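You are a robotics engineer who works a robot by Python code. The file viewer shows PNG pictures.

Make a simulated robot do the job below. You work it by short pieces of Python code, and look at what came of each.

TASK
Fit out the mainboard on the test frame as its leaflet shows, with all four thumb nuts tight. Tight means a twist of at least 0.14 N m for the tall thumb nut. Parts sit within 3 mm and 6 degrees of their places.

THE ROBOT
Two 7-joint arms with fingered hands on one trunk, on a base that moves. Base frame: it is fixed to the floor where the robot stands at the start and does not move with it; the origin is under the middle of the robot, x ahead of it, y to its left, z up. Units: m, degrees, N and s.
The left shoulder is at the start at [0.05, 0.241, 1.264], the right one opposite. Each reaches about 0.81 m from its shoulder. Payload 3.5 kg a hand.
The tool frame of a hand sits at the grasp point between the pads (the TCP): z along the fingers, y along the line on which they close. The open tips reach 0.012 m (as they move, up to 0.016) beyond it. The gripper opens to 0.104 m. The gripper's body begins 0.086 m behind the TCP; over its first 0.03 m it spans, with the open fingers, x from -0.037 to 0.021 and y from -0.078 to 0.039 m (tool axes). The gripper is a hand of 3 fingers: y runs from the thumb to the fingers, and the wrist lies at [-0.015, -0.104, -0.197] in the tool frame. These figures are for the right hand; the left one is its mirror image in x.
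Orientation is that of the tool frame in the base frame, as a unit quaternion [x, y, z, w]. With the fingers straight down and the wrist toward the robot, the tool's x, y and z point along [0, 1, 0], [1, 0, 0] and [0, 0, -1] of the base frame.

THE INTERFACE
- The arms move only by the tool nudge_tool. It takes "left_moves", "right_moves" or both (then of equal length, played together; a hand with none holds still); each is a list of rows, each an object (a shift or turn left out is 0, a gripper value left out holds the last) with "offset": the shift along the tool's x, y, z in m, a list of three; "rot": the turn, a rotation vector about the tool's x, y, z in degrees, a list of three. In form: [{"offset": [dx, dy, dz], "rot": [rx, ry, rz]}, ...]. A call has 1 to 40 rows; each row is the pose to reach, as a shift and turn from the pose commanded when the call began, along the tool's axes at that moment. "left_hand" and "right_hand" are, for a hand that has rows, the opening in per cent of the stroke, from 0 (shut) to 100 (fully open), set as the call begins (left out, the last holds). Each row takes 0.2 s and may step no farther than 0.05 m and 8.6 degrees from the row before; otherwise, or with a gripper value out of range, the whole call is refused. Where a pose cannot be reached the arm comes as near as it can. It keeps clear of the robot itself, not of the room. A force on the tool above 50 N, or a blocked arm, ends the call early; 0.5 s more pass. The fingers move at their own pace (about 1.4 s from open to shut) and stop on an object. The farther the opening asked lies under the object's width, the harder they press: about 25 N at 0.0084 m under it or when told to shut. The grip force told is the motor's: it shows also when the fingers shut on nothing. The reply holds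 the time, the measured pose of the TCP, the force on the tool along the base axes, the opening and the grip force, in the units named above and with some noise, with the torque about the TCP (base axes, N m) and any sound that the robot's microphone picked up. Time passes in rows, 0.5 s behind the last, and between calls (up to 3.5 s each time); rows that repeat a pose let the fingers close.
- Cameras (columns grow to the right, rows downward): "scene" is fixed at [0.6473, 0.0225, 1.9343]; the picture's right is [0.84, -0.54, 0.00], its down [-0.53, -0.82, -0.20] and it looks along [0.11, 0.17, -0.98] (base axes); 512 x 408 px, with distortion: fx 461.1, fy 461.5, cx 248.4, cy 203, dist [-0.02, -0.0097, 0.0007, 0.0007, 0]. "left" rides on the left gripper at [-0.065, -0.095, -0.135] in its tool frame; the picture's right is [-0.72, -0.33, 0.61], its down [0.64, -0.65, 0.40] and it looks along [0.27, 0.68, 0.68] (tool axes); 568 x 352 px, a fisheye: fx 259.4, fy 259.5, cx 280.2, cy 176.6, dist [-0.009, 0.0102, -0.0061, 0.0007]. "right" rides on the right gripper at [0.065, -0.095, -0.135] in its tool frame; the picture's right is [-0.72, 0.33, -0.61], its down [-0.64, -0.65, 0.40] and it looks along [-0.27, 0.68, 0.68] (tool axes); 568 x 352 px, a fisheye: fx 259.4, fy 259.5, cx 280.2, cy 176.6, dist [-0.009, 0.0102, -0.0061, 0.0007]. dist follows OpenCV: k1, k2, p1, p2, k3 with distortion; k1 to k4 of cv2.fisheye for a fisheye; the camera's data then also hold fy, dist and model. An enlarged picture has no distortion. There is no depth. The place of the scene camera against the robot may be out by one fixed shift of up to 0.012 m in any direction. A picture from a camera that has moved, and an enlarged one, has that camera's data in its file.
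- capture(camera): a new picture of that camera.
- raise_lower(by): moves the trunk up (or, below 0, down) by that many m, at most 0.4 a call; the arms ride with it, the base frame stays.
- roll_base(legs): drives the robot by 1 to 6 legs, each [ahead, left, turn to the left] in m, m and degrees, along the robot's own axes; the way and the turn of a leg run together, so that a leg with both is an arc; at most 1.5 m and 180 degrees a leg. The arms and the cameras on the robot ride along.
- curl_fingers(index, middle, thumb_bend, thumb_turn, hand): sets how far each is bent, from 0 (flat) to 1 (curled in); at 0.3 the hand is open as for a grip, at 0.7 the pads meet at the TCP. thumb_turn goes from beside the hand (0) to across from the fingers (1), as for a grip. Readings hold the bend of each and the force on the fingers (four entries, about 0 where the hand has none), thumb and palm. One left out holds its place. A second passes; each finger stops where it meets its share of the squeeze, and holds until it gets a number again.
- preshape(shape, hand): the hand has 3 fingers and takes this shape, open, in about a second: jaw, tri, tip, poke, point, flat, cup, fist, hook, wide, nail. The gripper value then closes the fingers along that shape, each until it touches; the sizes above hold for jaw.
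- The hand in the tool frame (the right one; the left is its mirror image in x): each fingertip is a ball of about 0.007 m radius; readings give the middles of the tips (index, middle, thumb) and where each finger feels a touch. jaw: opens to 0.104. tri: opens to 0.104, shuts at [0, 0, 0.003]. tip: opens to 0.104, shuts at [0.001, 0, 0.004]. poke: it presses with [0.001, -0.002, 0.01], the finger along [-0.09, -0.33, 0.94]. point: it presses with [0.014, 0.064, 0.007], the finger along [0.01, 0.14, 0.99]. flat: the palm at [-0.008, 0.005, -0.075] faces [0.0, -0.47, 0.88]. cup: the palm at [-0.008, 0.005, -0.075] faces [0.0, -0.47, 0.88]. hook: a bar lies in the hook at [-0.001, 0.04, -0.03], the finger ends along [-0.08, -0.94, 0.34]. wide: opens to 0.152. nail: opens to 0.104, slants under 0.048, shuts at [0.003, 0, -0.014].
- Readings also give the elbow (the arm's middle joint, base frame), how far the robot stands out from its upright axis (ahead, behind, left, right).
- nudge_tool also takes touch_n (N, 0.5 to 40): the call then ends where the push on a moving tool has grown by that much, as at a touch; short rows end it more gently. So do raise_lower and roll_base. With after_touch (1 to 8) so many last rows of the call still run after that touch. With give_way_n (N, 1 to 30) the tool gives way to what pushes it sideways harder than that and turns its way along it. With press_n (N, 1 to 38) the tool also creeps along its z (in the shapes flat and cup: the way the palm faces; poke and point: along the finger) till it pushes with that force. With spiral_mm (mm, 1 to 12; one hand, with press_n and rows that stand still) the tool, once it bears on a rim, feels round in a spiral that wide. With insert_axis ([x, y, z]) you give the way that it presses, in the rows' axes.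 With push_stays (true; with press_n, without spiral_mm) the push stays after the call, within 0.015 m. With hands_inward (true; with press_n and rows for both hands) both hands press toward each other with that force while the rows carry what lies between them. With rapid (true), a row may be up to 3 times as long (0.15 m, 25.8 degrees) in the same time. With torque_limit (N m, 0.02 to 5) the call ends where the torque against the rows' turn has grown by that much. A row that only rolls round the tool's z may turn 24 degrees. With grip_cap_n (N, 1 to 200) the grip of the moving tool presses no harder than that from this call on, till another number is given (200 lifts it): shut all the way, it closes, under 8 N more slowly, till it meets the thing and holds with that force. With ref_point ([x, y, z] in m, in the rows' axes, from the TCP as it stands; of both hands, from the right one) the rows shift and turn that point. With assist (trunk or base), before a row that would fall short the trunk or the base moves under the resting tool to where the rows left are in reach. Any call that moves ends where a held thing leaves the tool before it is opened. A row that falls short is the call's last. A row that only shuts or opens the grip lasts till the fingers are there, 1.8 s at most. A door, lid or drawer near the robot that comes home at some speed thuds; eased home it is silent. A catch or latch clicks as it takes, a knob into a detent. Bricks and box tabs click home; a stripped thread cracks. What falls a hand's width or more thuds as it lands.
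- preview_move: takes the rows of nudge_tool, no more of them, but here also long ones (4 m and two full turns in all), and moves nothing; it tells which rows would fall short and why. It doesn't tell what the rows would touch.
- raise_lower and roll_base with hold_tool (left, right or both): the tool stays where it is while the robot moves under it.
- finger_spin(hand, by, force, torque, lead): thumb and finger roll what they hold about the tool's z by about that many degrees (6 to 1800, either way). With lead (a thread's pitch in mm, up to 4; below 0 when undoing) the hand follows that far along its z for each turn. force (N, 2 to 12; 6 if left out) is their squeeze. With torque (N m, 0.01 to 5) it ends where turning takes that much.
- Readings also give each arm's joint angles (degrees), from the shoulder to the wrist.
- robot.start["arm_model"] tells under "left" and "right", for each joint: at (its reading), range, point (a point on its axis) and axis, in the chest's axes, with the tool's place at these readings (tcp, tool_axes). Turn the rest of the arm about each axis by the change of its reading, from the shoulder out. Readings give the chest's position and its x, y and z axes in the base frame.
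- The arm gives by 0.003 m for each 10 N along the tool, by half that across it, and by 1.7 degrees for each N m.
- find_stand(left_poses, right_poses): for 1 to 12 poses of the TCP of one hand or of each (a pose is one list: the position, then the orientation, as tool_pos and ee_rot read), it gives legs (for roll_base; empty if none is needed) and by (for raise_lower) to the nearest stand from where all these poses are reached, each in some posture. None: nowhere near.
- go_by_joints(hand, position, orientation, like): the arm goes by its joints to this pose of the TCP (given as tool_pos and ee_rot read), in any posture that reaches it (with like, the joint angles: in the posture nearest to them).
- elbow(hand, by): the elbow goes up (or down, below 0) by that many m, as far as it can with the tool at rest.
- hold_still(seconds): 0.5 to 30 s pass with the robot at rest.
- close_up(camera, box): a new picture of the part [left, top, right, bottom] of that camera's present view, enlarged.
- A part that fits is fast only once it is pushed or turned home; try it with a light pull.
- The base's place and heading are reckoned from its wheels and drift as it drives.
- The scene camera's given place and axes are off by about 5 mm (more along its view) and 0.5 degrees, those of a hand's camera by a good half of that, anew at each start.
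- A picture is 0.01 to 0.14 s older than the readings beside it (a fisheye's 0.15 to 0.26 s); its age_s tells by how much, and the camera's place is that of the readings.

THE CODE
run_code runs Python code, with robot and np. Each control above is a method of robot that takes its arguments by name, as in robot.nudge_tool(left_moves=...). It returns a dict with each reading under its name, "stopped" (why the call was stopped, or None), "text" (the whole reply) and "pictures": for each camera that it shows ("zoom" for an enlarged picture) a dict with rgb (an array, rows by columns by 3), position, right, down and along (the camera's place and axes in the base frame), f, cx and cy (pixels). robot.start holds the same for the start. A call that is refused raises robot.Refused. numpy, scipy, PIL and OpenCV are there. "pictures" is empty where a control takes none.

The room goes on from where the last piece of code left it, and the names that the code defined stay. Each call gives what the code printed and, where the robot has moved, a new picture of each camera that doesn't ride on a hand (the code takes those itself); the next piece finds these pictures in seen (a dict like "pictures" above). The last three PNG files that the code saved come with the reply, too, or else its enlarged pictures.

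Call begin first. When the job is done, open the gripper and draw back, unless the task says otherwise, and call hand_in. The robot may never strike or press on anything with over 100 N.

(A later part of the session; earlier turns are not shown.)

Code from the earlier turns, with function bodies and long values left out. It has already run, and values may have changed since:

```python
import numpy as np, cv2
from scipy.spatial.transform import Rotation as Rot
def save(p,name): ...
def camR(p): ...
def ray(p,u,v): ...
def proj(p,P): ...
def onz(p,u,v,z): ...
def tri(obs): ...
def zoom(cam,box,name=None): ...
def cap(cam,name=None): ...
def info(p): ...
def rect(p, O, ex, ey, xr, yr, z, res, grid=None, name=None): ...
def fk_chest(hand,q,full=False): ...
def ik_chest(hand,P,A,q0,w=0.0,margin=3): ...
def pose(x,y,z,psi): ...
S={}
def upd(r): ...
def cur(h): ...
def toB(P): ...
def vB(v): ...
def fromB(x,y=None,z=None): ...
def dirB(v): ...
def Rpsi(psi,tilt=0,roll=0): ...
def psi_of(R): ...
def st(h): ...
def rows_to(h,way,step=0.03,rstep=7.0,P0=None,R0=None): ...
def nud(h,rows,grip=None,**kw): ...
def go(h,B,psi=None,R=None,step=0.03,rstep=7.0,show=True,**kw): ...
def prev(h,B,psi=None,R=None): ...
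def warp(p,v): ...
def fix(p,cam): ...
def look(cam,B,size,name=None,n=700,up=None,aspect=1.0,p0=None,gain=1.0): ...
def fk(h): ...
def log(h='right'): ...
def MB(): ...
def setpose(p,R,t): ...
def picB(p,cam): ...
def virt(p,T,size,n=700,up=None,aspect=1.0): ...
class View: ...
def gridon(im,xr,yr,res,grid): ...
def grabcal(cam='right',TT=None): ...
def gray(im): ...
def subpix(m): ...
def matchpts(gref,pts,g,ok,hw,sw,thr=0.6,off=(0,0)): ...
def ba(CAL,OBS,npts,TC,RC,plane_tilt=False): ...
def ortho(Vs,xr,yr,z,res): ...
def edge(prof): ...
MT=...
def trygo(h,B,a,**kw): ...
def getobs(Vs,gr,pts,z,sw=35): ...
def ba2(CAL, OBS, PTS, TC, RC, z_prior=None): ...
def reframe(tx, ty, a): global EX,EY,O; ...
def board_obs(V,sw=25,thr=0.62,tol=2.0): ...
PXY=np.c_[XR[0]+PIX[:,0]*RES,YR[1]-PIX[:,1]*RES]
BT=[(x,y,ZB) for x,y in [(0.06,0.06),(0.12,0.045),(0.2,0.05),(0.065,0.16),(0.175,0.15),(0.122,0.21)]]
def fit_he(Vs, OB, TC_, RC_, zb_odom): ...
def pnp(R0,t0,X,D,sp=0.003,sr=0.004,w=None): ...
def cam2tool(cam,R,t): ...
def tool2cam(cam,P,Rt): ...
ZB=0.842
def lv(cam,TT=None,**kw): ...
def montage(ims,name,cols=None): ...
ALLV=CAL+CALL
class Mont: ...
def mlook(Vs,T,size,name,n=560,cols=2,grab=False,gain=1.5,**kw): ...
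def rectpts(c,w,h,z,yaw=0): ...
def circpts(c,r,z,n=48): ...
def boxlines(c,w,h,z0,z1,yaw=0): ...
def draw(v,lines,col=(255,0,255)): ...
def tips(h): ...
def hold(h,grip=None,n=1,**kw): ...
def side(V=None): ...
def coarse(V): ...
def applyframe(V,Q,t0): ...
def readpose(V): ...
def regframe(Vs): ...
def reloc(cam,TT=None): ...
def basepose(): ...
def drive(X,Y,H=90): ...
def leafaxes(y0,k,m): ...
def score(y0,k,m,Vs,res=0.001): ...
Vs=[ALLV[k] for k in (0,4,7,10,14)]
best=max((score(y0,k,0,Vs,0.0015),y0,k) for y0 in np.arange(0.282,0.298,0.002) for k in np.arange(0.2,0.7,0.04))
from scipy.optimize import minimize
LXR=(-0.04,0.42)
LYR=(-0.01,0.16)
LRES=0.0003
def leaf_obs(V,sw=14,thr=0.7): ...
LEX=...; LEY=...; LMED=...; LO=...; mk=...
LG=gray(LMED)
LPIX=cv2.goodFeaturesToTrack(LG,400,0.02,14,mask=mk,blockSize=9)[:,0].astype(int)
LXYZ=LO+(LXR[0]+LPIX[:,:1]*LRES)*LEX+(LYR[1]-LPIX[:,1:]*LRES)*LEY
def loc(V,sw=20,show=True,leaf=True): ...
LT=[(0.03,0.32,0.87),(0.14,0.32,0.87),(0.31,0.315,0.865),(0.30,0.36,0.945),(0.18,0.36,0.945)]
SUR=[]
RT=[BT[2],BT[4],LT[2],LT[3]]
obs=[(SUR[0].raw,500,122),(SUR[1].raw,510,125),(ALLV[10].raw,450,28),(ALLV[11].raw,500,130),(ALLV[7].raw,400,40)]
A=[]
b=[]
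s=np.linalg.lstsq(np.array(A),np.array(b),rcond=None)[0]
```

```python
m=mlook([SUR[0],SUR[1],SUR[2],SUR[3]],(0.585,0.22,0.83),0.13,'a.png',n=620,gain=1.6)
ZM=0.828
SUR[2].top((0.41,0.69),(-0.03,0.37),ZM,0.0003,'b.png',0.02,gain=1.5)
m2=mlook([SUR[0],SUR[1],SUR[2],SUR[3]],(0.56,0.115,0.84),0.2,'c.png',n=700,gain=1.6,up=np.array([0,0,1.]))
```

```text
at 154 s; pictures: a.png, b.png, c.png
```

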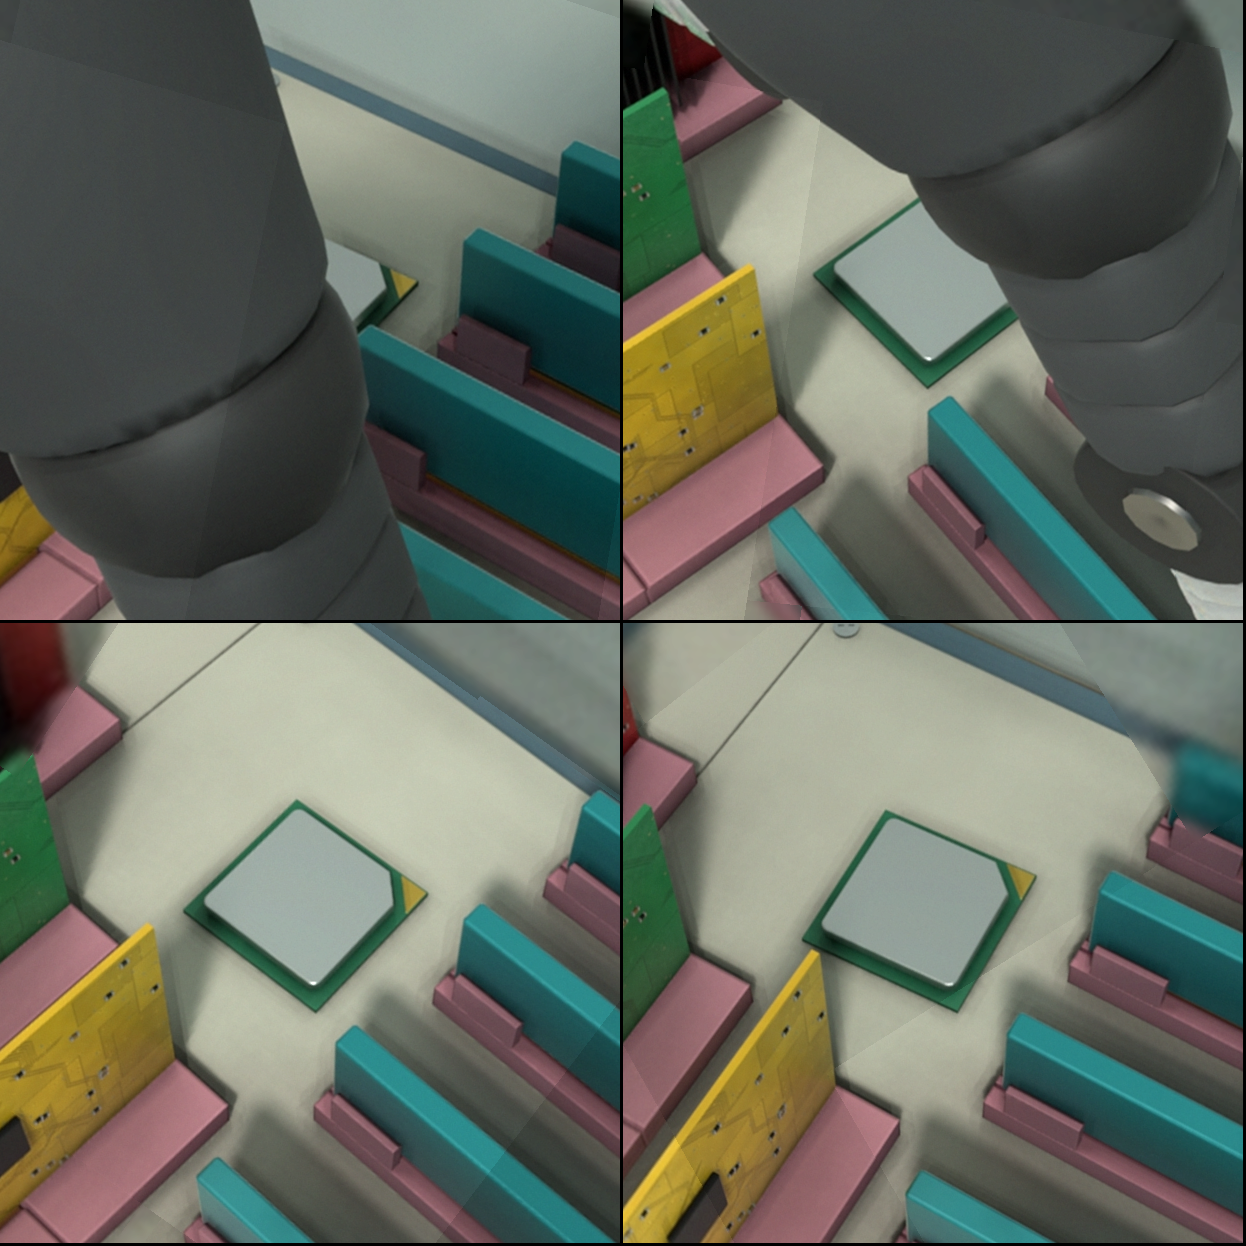

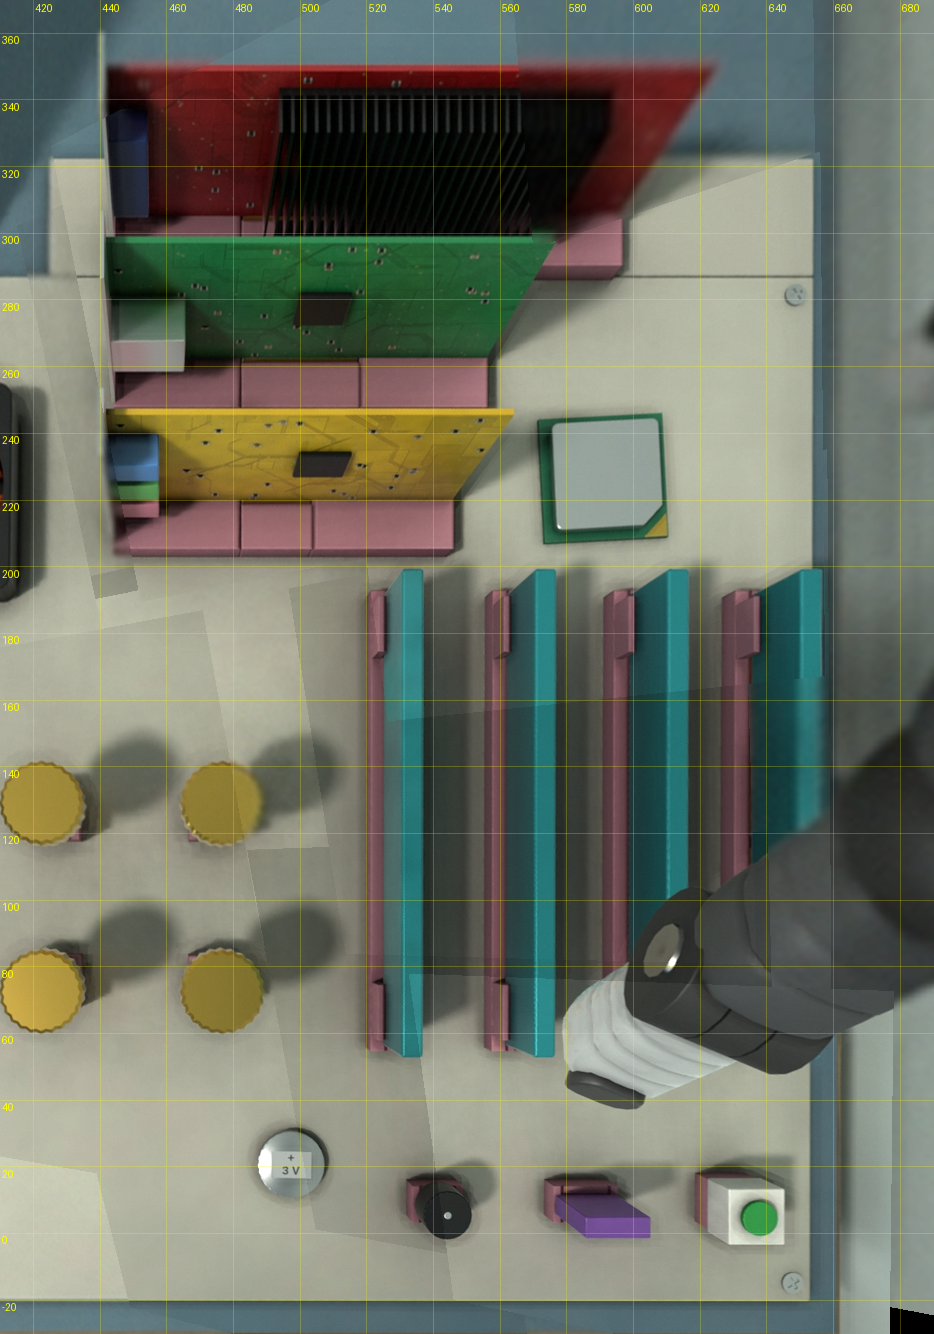

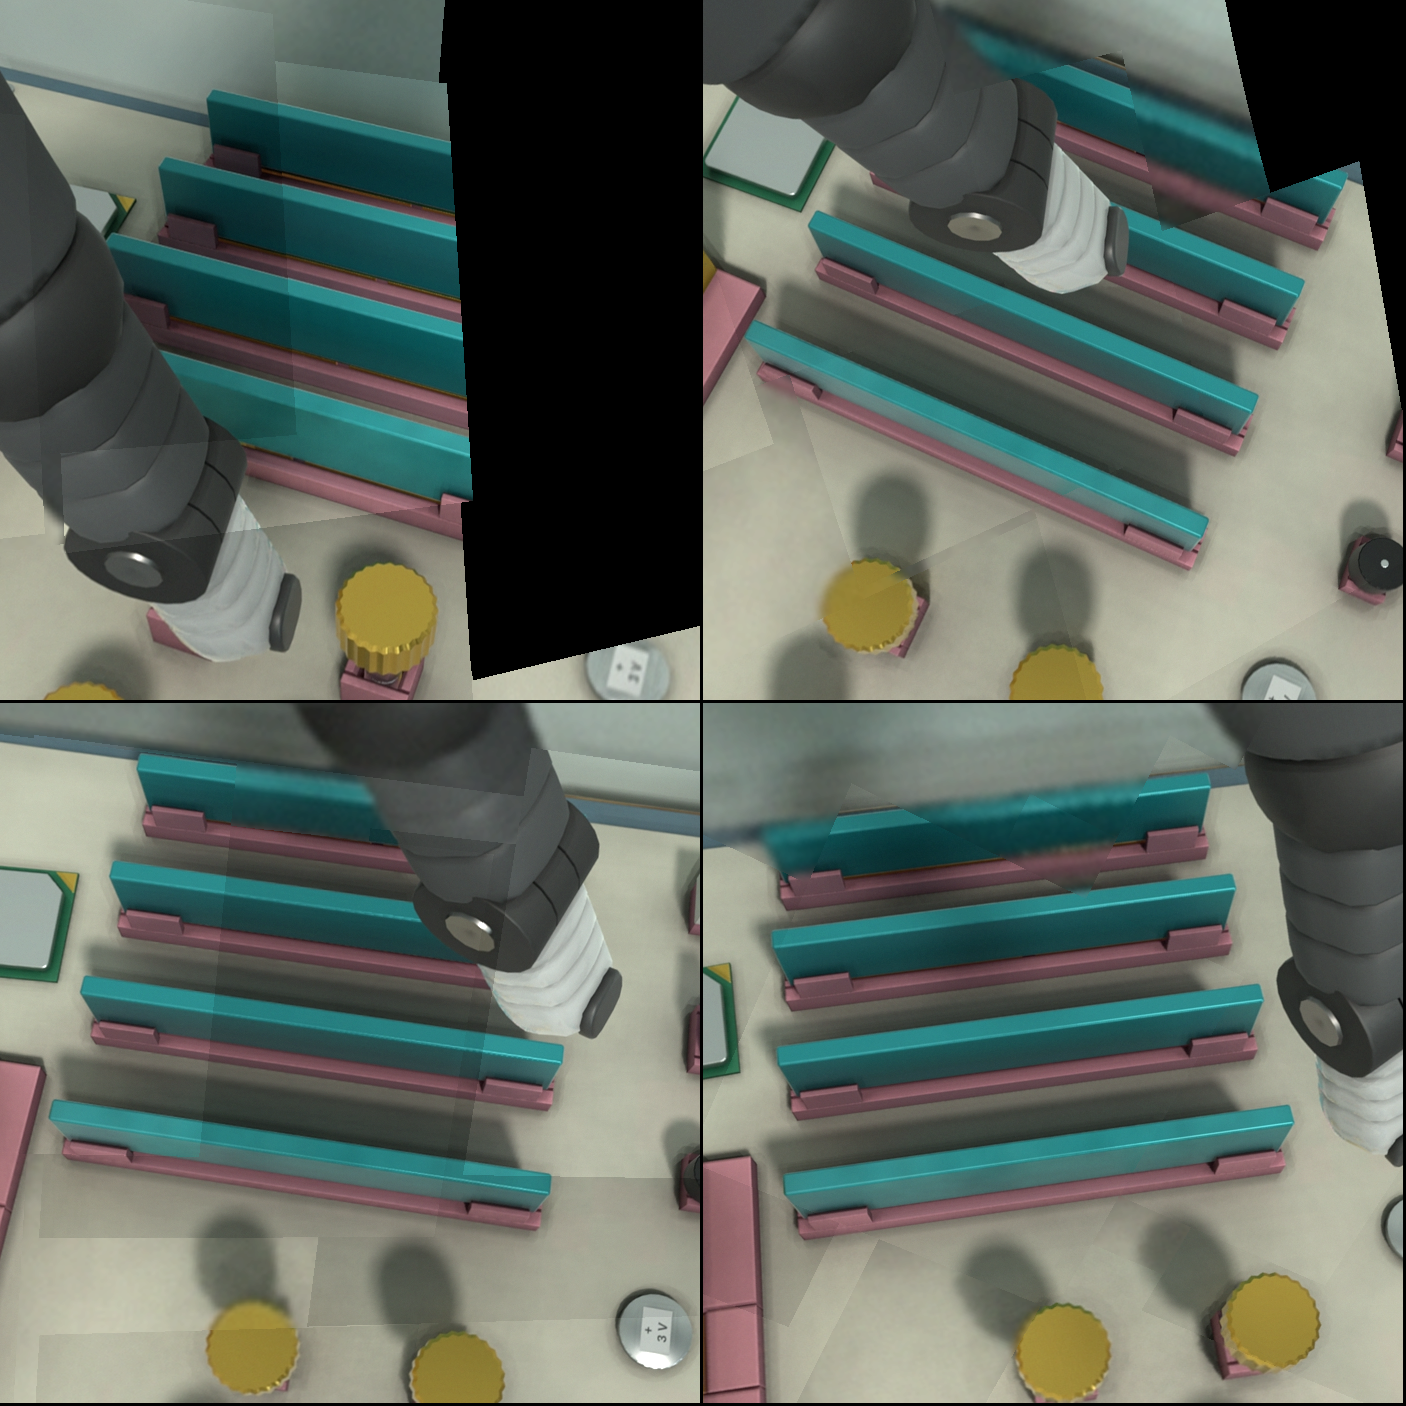

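```python
m.tri((418,284),(428,894),(1036,877),lab='cpu FR')
m.tri((929,386),(316,1011),(958,1011),lab='cpu FL')
m.tri((814,275),(184,911),(803,940),lab='cpu BL')
m.tri((297,800),(886,811),lab='cpu BR')
m.tri((929,360),(314,985),(949,986),lab='ihs FL')
m.tri((835,268),(205,901),(824,931),lab='ihs BL')
m.tri((752,266),(150,925),(815,953),lab='yellow top right')
m.tri((667,90),(30,757),(646,807),lab='green top right')
m.tri((464,238),(464,917),(1102,888),lab='ram3 top back left')
m.tri((361,335),(929,410),(336,1040),(1010,1031),lab='ram2 top back left')
m.tri((948,398),(355,1026),(1021,1014),lab='ram2 top back right')
m.tri((824,480),(229,1112),(899,1133),lab='yellow holder foot')
m2.tri((1200,534),(549,1191),(1292,1121),lab='ram1 front top left')
m2.tri((749,337),(51,1115),(785,1190),lab='ram1 back top left')
m2.tri((1251,409),(561,1061),(1261,998),lab='ram2 front top left')
m2.tri((1297,293),(1234,887),lab='ram3 front top left')
m2.tri((208,99),(139,765),lab='ram4 back top left')
m2.tri((386,604),(1057,690),(458,1377),(1272,1320),lab='nut FR top')
m2.tri((868,605),(252,1347),(1062,1352),lab='nut BR top')
m2.tri((628,672),(655,1328),lab='batt top')
```

```text
cpu FR [611.58 210.05 824.06] h -17.9 [0.6 0.4 0.6]
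cpu FL [573.64 207.24 826.89] h -15.1 [0.4 0.2 0.6]
cpu BL [571.36 243.81 827.27] h -14.7 [0.3 0.3 0.6]
cpu BR [608.36 245.9  827.18] h -14.8 [0.5 0.5]
ihs FL [577.04 211.3  828.42] h -13.6 [0.4 0.2 0.5]
ihs BL [574.52 240.4  830.66] h -11.3 [0.5 0.7 1.2]
yellow top right [543.85 218.71 886.43] h 44.4 [0.4 0.2 0.6]
green top right [554.42 261.5  884.62] h 42.6 [0.8 0.3 0.5]
ram3 top back left [595.52 189.23 858.85] h 16.8 [0.6 0.5 0.8]
ram2 top back left [559.59 188.81 859.75] h 17.8 [0.5 0.3 0.5 0.3]
ram2 top back right [563.61 188.5  860.31] h 18.3 [0.1 0.3 0.4]
yellow holder foot [544.52 203.9  826.69] h -15.3 [0.1 1.  0.9]
ram1 front top left [523.66  58.07 860.48] h 18.5 [0.5 0.2 0.5]
ram1 back top left [524.61 188.98 857.38] h 15.4 [0.4 0.4 0.1]
ram2 front top left [559.5   58.01 859.94] h 17.9 [0.4 0.1 0.3]
ram3 front top left [594.62  58.2  861.01] h 19.0 [0.5 0.5]
ram4 back top left [635.02 190.65 854.5 ] h 12.5 [0.6 0.6]
nut FR top [474.53  75.77 864.93] h 22.9 [0.3 0.7 0.1 0.8]
nut BR top [474.13 125.51 864.11] h 22.1 [0.3 0.1 0.3]
batt top [498.51  19.81 822.86] h -19.1 [0.2 0.2]
at 154 s; pictures: none, as the robot has not moved
```

```python
ims=[]
for X in (0.5245,0.5595,0.5955,0.631):
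    im,ok=SUR[0].rect([X+0.0015,0,0.826],[0,-1,0],[0,0,1],(-0.2,-0.05),(-0.002,0.038),0.00013); ims.append(gridon(np.clip(im*2.2,0,255).astype(np.uint8),(-0.2,-0.05),(-0.002,0.038),0.00013,0.01))
montage(ims,'a.png',1)
print(S['stands out'],basepose())
trygo('right',(0.45,0.1,0.97),(60,0,0))
trygo('right',(0.25,0.1,0.96),(100,0,0))
upd(robot.preshape(shape='nail',hand='right')); hold('right',45); tips('right')
```

```text
[0.487, 0.24, 0.59, 0.533] (array([ 0.0753, -0.3421]), np.float64(90.37589260742928))
right B [449.4  97.7 971.4] psi 59.9 z [-0.001  0.006 -1.   ] F [ 0.5 -0.6  0.1] T [-0.02  0.01  0.  ] open 0.0973 grip 0.0 q [12, 42, -4, 125, 19, -98, 49] elb [ 517. -229. 1045.] stop None
right B [251.7 100.5 959.6] psi 100.3 z [-0.006 -0.001 -1.   ] F [0.3 0.8 1.1] T [-0.   -0.01 -0.04] open 0.0973 grip 0.2 q [25, 32, -29, 127, 23, -92, 33] elb [ 458. -171. 1020.] stop None
nail open 0.0473 bend [0.62, 0.93, 0.38, 1.0] tips [[0.3, 28.4, -14.0], [-9.5, -2.5, -46.6], [1.0, -30.3, -13.0]]
at 166 s; pictures: scene, a.png
```

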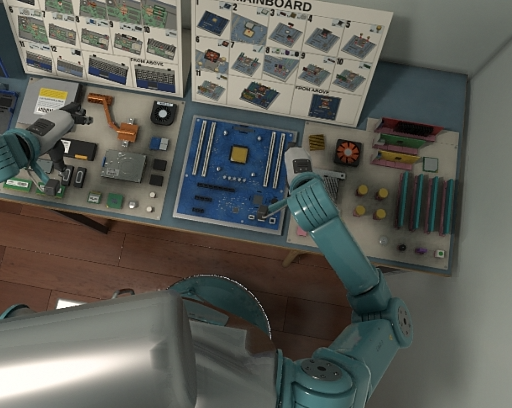

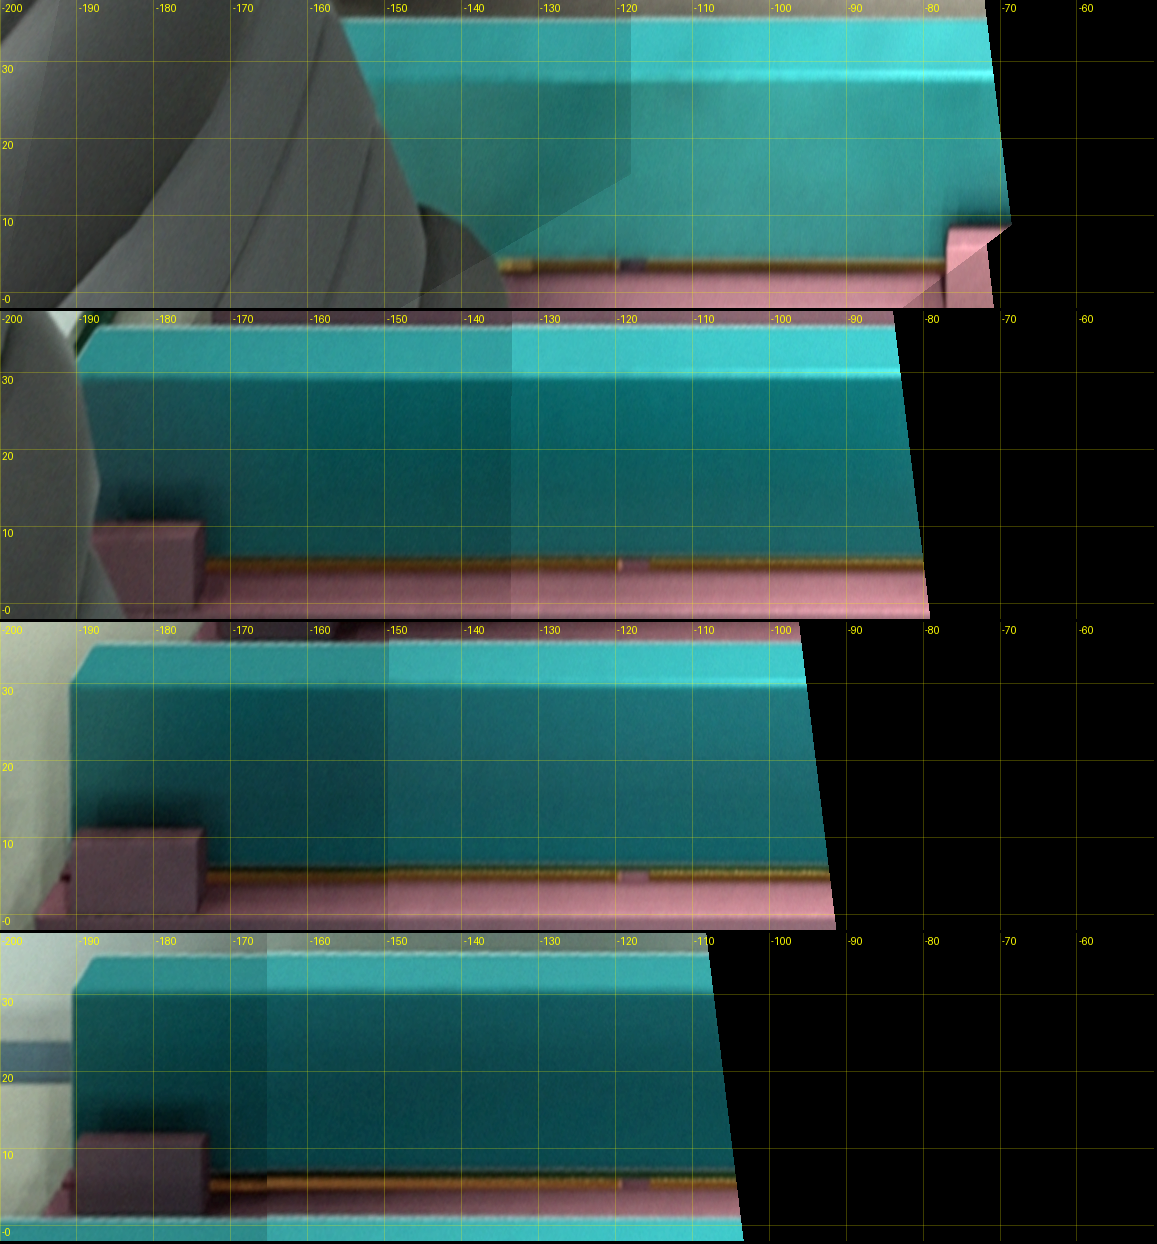

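```python
VR=lv('right',[BT[1],BT[2],BT[4],LT[1]])
def T2B(V,p): return V.P+V.Rt@np.array(p,float)
VR.tile(T2B(VR,[0,-0.04,-0.018]),0.07); VR.tile(T2B(VR,[0,0.03,-0.018]),0.08); VR.tile(T2B(VR,[0,-0.04,-0.06]),0.08)
trygo('left',(0.02,0.06,1.0),(40,0,0)); trygo('left',(0.10,0.06,0.97),(20,-15,0))
VL=lv('left',[BT[1],BT[2],BT[4],LT[1],LT[2]])
m=Mont([VR.look(T2B(VR,[0,-0.01,-0.03]),0.13,n=700,gain=1.5,grab=False,up=np.array([0,0,1.])),VL.look(T2B(VR,[0,-0.01,-0.03]),0.14,n=700,gain=1.5)],'a.png')
```

```text
loc right [304, 92] rms 0.22 sd [0.18 0.07 0.1 ] tcp [251.44 101.04 959.21] vs read [ 0.1  0.8 -0.8] rot [ 0.02 -0.06  0.02]
left B [ 21.8  58.8 999.2] psi 40.0 z [-0.006 -0.002 -1.   ] F [-0.  -0.8  0.2] T [ 0.04 -0.   -0.01] open 0.1036 grip 0.1 q [74, 40, -82, 125, 53, -64, 37] elb [-339.  -58. 1181.] stop None
left B [ 97.5  59.1 968.6] psi 19.7 z [ 0.249  0.088 -0.964] F [ 0.7  0.3 -0.5] T [-0.   -0.07 -0.01] open 0.1036 grip 0.0 q [68, 35, -85, 116, 54, -38, 14] elb [-319.  -58. 1146.] stop None
loc left [253, 95] rms 0.27 sd [0.13 0.08 0.17] tcp [ 98.07  58.55 970.07] vs read [ 0.7 -0.3  0.7] rot [0.06 0.07 0.1 ]
at 171 s; pictures: scene, a.png
```

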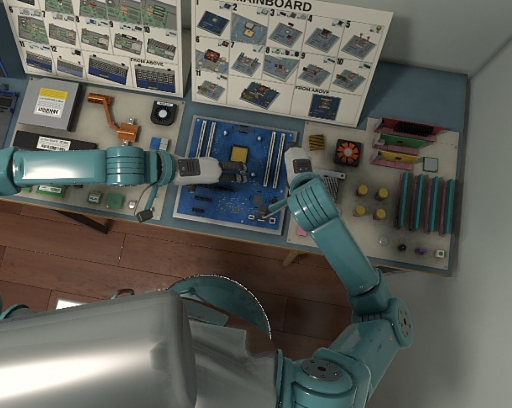

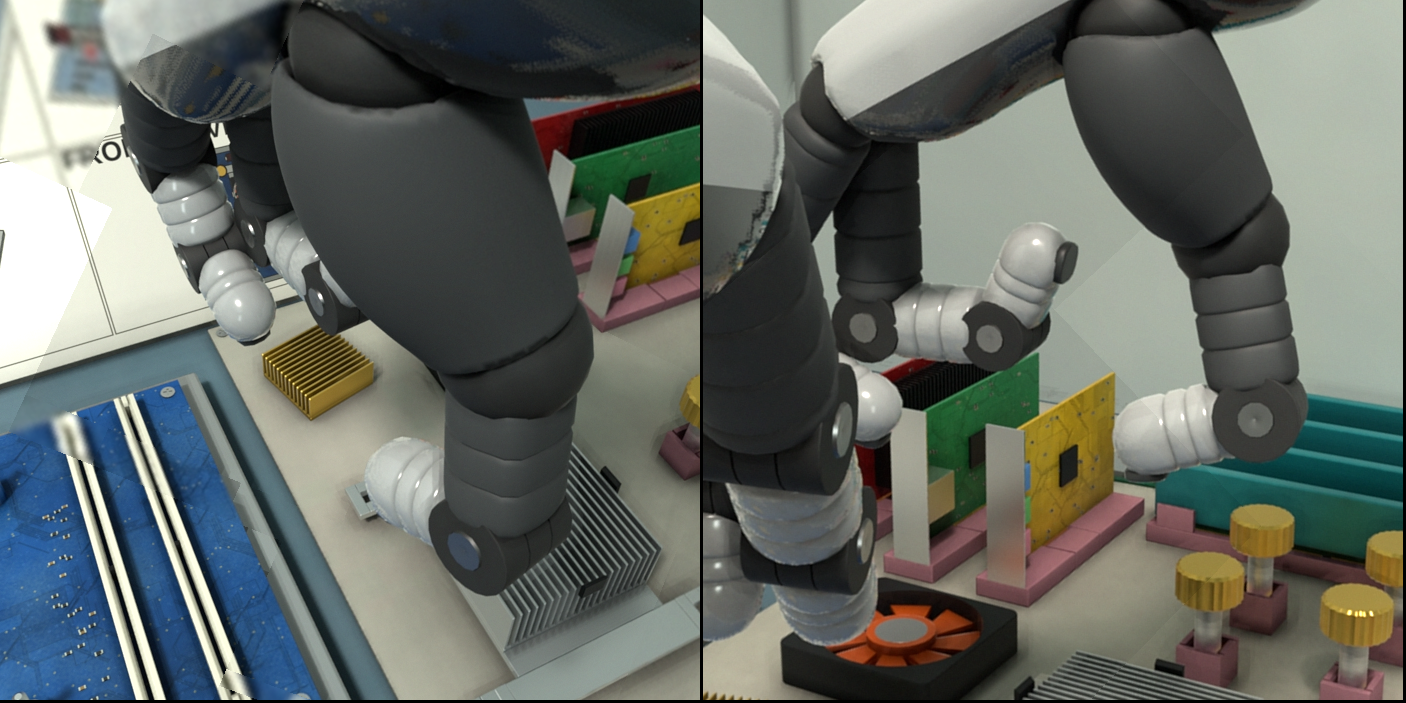

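```python
def B2T(V,X): return V.Rt.T@(np.array(X)-V.P)
X=m.tri((463,551),(1256,419),lab='thumb hub'); print(B2T(VR,X)*1000)
X=m.tri((318,296),(988,339),lab='mid hub'); print(B2T(VR,X)*1000)
X=m.tri((247,229),(861,327),lab='mid hub2'); print(B2T(VR,X)*1000)
tips('right')
for v in m.vs:
    for t in S['right_fingertips']:
        c=T2B(VR,t); a=np.linspace(0,6.3,40); draw(v,[c+0.007*(np.cos(a)[:,None]*v['right']+np.sin(a)[:,None]*v['down'])])
    draw(v,[[T2B(VR,[x,-0.052,-0.018]),T2B(VR,[x,-0.052,-0.028])] for x in (-0.015,-0.01,-0.005,0,0.005,0.01,0.015)],(0,255,0))
Mont(m.vs,'a.png')
```

```text
thumb hub [253.13  48.11 982.06] h 140.1 [0.6 0.6]
[  7.9142 -52.3544 -22.8569]
mid hub [254.18 107.06 989.28] h 147.3 [0.4 0.4]
[ -3.6469   5.4594 -30.0818]
mid hub2 [249.41 135.19 989.05] h 147.0 [0.2 0.2]
[ -3.9792  33.9851 -29.8203]
nail open 0.0468 bend [0.61, 0.93, 0.39, 1.0] tips [[0.5, 29.8, -14.0], [-8.6, -4.4, -47.5], [1.7, -31.3, -14.4]]
at 171 s; pictures: a.png
```

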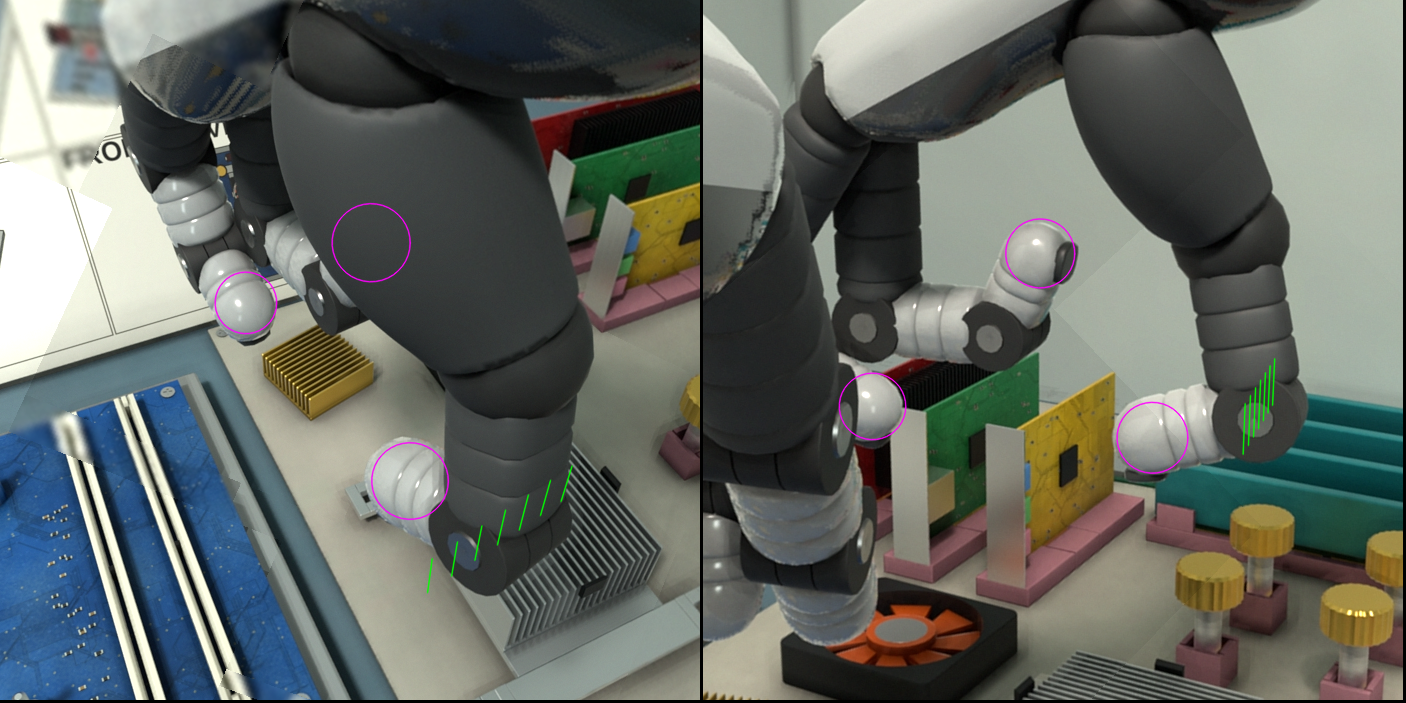

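```python
src=r'''
def est(h):
    V=View(h); V.P,V.Rt=readpose(V); V.setpose(*tool2cam(h,V.P,V.Rt)); V.loc=False; return V
def RB(psi,tilt=0,roll=0): return MB()@Rpsi(psi,tilt,roll)
def mv(h,P,R=None,V=None,step=0.03,rstep=7.0,show=True,via=(),rep=0,**kw):
    # P,R in the B frame; V: best estimate of where the hand is now
    if V is None: P0,R0=cur(h); P0=toB(P0); R0=MB()@R0
    else: P0,R0=V.P,V.Rt
    if R is None: R=R0
    rows=rows_to(h,[(np.array(p,float),R if r is None else r) for p,r in via]+[(np.array(P,float),R)],step,rstep,P0,R0)
    r=nud(h,rows+[rows[-1]]*rep,**kw)
    if show: st(h)
    return r
def rel(h,d,step=0.03,show=True,rep=0,**kw):
    P0,R0=cur(h); rows=rows_to(h,[(P0+dirB(np.array(d,float)),R0)],step)
    r=nud(h,rows+[rows[-1]]*rep,**kw)
    if show: st(h)
    return r
def chk(h,way):
    r=robot.preview_move(**{h+'_moves':rows_to(h,[(fromB(p),Rpsi(*a)) for p,a in way],0.12,25)})
    ok='every row' in r['text']
    if not ok: print(r['text'])
    return ok
def T2B(V,p): return V.P+V.Rt@np.array(p,float)
def B2T(V,X): return V.Rt.T@(np.array(X)-V.P)
def tipcirc(v,V):
    a=np.linspace(0,6.3,40)
    for t in V.S[V.cam+'_fingertips']:
        draw(v,[T2B(V,t)+0.007*(np.cos(a)[:,None]*v['right']+np.sin(a)[:,None]*v['down'])],(0,255,255))
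    return v
def parkleft():
    P,R=cur('left'); P=toB(P); b=basepose()[0]
    go('left',(P[0],P[1],max(P[2],1.0)),show=False)
    go('left',(b[0]-0.24,b[1]+0.40,1.04),R=Rpsi(70))
'''
open('lib12.py','w').write(src); exec(src)
parkleft()
CPU=np.array([0.5912,0.2266]); G=np.array([0.586,0.2266])
print(chk('right',[((0.45,0.15,0.97),(85,)),((G[0],G[1],0.95),(85,)),((G[0],G[1],0.815),(85,))]))
go('right',(0.45,0.15,0.97),85); go('right',(G[0],G[1],0.93),85); print(S['stands out'])
V=lv('right',[BT[2],BT[4],LT[2],LT[3]]); VC1=V
v=V.look((CPU[0],CPU[1],0.827),0.12,gain=1.5); draw(v,[rectpts(CPU,0.037,0.037,0.827,3)]); save(v,'a.png'); save(V.raw,'b.png')
```

```text
left B [-165.2   61.3 1040.7] psi 70.2 z [ 0.007 -0.003 -1.   ] F [0.4 0.3 0.5] T [ 0.01 -0.01  0.  ] open 0.1036 grip 0.0 q [73, 74, -73, 137, 57, -65, 48] elb [-447. -187. 1235.] stop None
True
right B [449.7 154.7 967.3] psi 85.0 z [-0.001 -0.004 -1.   ] F [-0.5 -0.5  0.2] T [-0.01  0.01  0.  ] open 0.0468 grip 0.0 q [21, 47, -8, 110, 37, -80, 25] elb [ 531. -207. 1068.] stop None
right B [584.2 220.7 931.7] psi 85.0 z [-0.001 -0.004 -1.   ] F [-0.6  0.2 -1.1] T [ 0.05 -0.01 -0.01] open 0.0468 grip 0.0 q [36, 47, -9, 70, 48, -64, -4] elb [ 531. -155. 1099.] stop None
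[0.628, 0.24, 0.587, 0.563]
loc right [0, 145] rms 0.09 sd [0.21 0.34 0.28] tcp [583.73 221.38 932.69] vs read [-0.8  0.8  0.3] rot [ 0.01  0.14 -0.06]
at 177 s; pictures: scene, a.png, b.png
```

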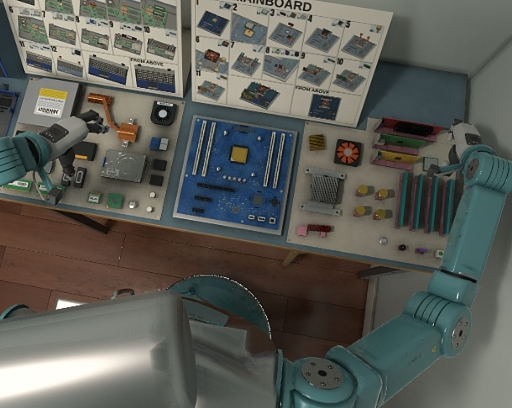

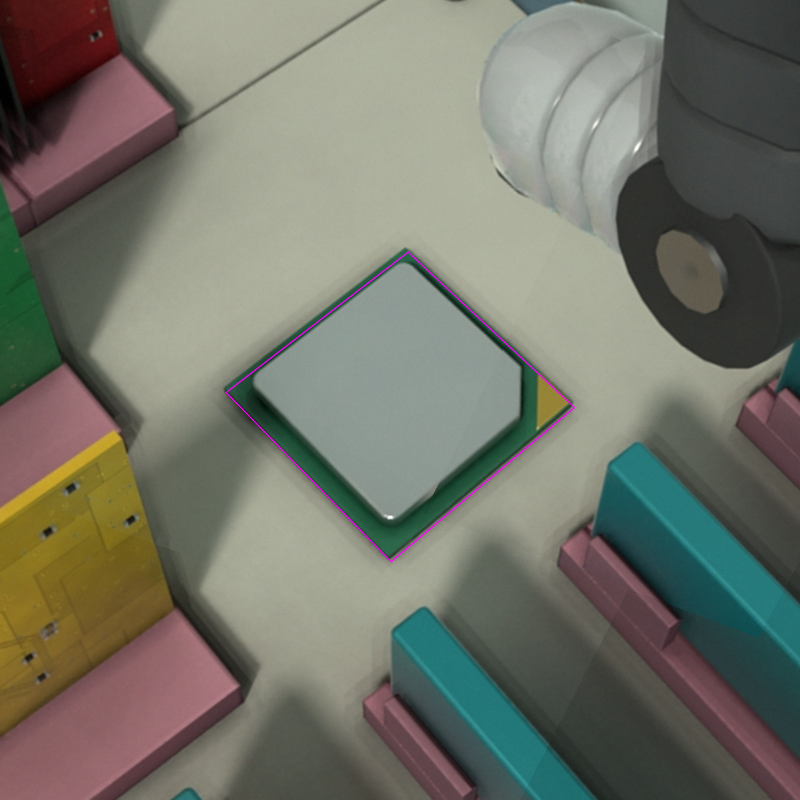

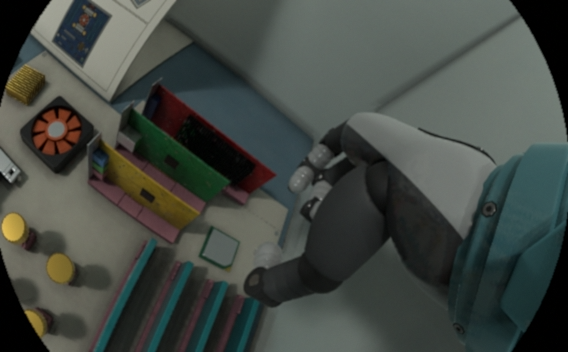

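```python
_go=go
def go(h,B,psi=None,R=None,step=0.03,rstep=7.0,show=True,rep=3,**kw):
    P0,R0=cur(h)
    if R is None: R=R0 if psi is None else Rpsi(psi)
    rows=rows_to(h,[(fromB(B),R)],step,rstep)
    r=nud(h,rows+[rows[-1]]*rep,**kw)
    if show: st(h)
    return r
hold('right',n=2)
RT=[BT[2],BT[4],LT[2],LT[3]]
V=lv('right',RT[2:])
mv('right',(G[0],G[1],0.862),RB(85),V,rep=3)
V=lv('right',RT[2:]); VC2=V
v=V.look((0.586,0.205,0.84),0.13,gain=1.5); draw(v,[rectpts(CPU,0.037,0.037,0.827,3)])
def footprint(V,z): 
    return [np.array([[*T2B(V,q)[:2],z] for q in [(-0.008,-0.061,0),(0.008,-0.061,0),(0.008,-0.024,0),(-0.008,-0.024,0),(-0.008,-0.061,0)]]),np.array([[*T2B(V,q)[:2],z] for q in [(-0.007,0.056,0),(0.008,0.056,0),(0.008,0.023,0),(-0.007,0.023,0),(-0.007,0.056,0)]])]
draw(v,footprint(V,0.826),(255,255,0)); save(v,'a.png')
v1=VC1.look((0.586,0.205,0.84),0.13,gain=1.5,grab=False); draw(v1,footprint(V,0.826),(255,255,0)); draw(v1,footprint(V,0.86),(255,0,0)); save(v1,'b.png')
```

```text
loc right [0, 142] rms 0.09 sd [0.22 0.35 0.29] tcp [585.36 222.05 931.89] vs read [ 0.9  1.6 -0.4] rot [ 0.08 -0.02  0.03]
right B [586.5 224.8 861.8] psi 85.0 z [ 0.001  0.003 -1.   ] F [ 0.1  0.8 -0.2] T [-0.01 -0.01 -0.01] open 0.0468 grip 0.1 q [35, 42, -10, 58, 47, -53, -10] elb [ 513. -146. 1081.] stop None
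no loc; tcp [586.5 225.2 862. ]
at 179 s; pictures: scene, a.png, b.png
```

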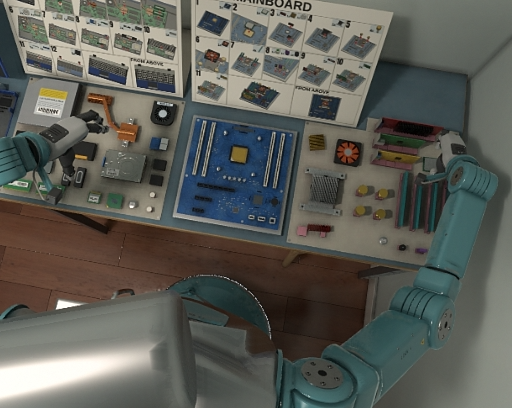

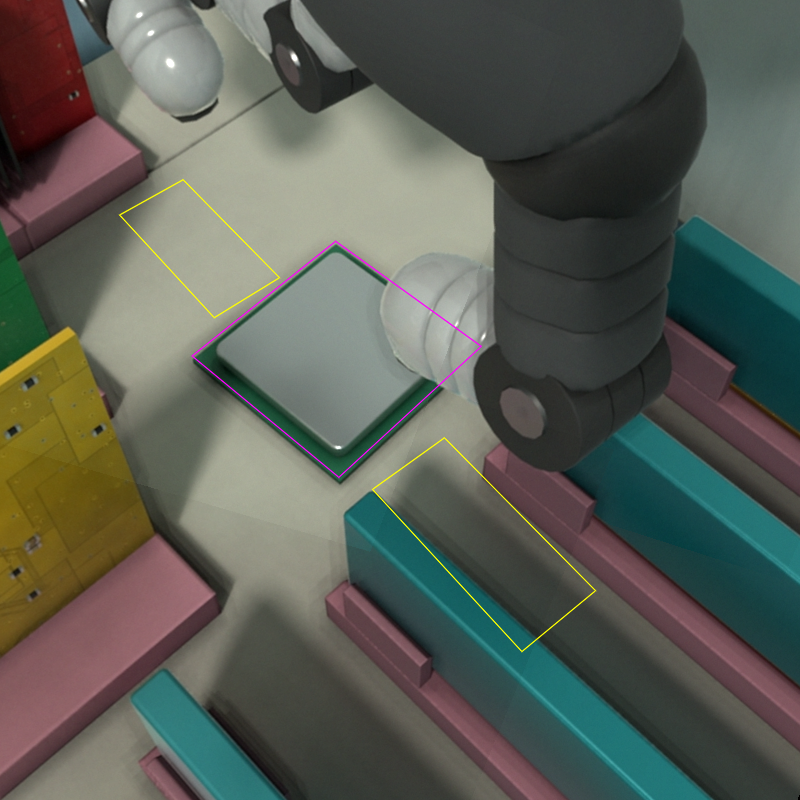

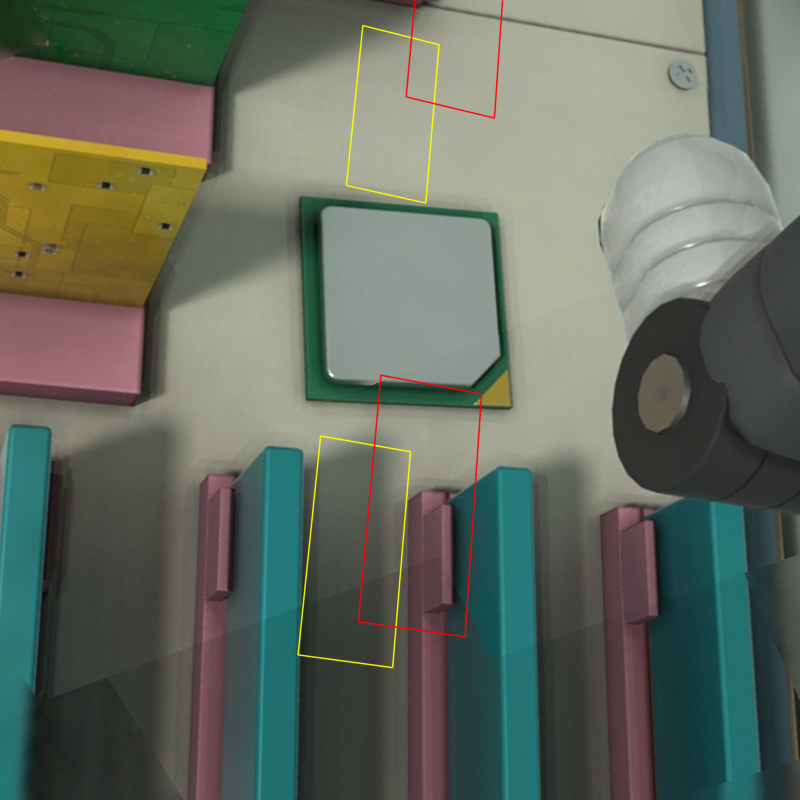

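```python
mv('right',(0.585,0.227,0.858),RB(85),V,rep=2)
mv('right',(0.585,0.227,0.825),RB(85),est('right'),step=0.006,touch_n=3,rep=2)
V=est('right'); print(V.P*1000, S['right_finger forces'])
v=V.look((0.586,0.215,0.83),0.11,gain=1.5); draw(v,[rectpts(CPU,0.037,0.037,0.827,3)]); save(v,'a.png')
```

```text
right B [583.6 229.1 857.8] psi 85.0 z [ 0.001  0.003 -1.   ] F [-0.4 -0.3 -1. ] T [0.01 0.05 0.02] open 0.0468 grip 0.1 q [36, 41, -11, 57, 47, -53, -11] elb [ 507. -143. 1085.] stop None
right B [585.5 227.7 824.4] psi 84.5 z [-0.    -0.006 -1.   ] F [-0.3  1.1 -0.4] T [-0.01 -0.01  0.03] open 0.0468 grip 0.1 q [38, 38, -11, 49, 47, -48, -15] elb [ 496. -133. 1075.] stop None
[585.4491 227.1949 824.4047] [0.1, 0.1, 0.0, 0.0, 0.0, 0.1]
at 182 s; pictures: scene, a.png
```

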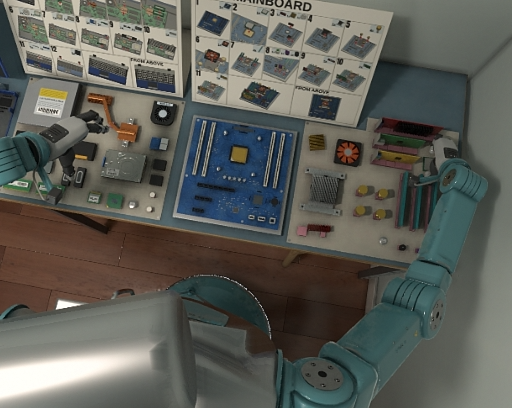

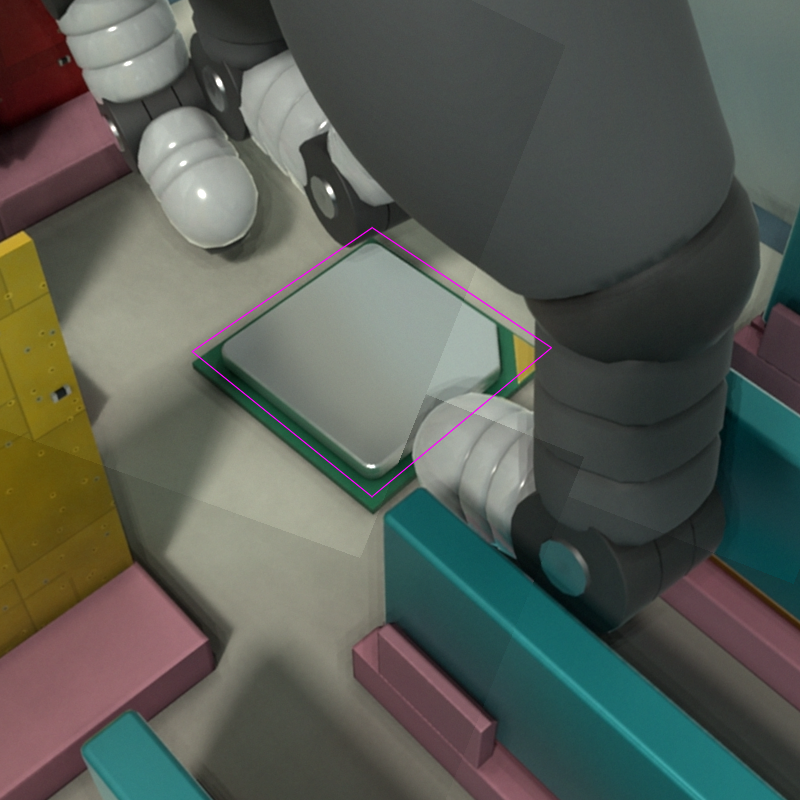

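```python
VC3=V
r=hold('right',n=8,press_n=3); print(r['text'][:1500]); st('right')
V=est('right'); print(V.P*1000); VC4=V
m=Mont([VV.look((0.590,0.226,0.826),0.075,gain=1.5,n=600,grab=(VV is V),up=np.array([0,0,1.])) for VV in (SUR[2],VC1,VC3,V)],'a.png')
```

```text
time: 183.6
left_tool_pos: [0.5214, 0.4447, 1.0407]
left_ee_rot: [0.513, 0.858, -0.001, 0.002]
left_ft_force: [0.5, -0.2, -0.9]
left_mean force: [0.04, -0.15, 0.05]
left_torque: [0.01, -0.04, -0.02]
left_opening: 0.1036
left_grasp_force: 0.1
left_shape: jaw
left_bend: [0.3, 0.3, 0.3, 0.97]
left_finger forces: [0.1, 0.1, 0.0, 0.0, 0.0, 0.1]
left_fingertips: [[-0.0053, 0.0573, 0.0042], [0.0102, 0.0594, 0.0037], [0.0002, -0.059, 0.0022]]
left_joint angles: [73.5, 73.5, -72.9, 137.2, 57.1, -65.2, 47.9]
left_elbow: [0.1439, 0.4519, 1.2313]
right_tool_pos: [1.193, 0.0702, 0.8172]
right_ee_rot: [0.4, 0.917, -0.003, -0.001]
right_ft_force: [-0.6, 0.2, 3.4]
right_mean force: [-0.11, -0.11, 0.55]
right_torque: [-0.05, 0.04, 0.01]
right_opening: 0.0467
right_grasp_force: 0.0
right_shape: nail
right_bend: [0.61, 0.93, 0.39, 1.0]
right_finger forces: [0.8, 0.1, 0.1, 0.0, 3.0, 0.0]
right_fingertips: [[0.0005, 0.0298, -0.014], [-0.0086, -0.0044, -0.0475], [0.0013, -0.0302, -0.0145]]
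right_touch: [[0.0042, 0.0269, -0.0057], -, [-0.0032, -0.0263, -0.0061]]
right_joint angles: [38.3, 37.3, -11.5, 46.0, 47.9, -46.1, -16.9]
right_elbow: [0.8881, -0.1349, 1.0781]
right joints allow a turn about the tool's z of: [80.0, -10.0]
trunk travel left (down, up): [-0.36, 0.394]
robot x, y, heading: [0.432, -0.0161, 48.6]
stands out: [0.635, 0.24, 0.587, 0.569]
chest position: [0.4526, 0.0087, 1.2659]
chest axes: [[0.6591, 0.7474, -0.0839], [-0.75, 0.6614, -0.0003], [0.0553, 0.0631, 0.9965]]
right B [585.3 229.3 817.2] psi 84.6 z [-0.    -0.006 -1.   ] F [-0.6 -0.3  3.4] T [-0.06 -0.    0.01] open 0.0467 grip 0.0 q [38, 37, -12, 46, 48, -46, -17] elb [ 495. -127. 1078.] stop None
[585.7951 228.3347 817.6055]
at 184 s; pictures: scene, a.png
```

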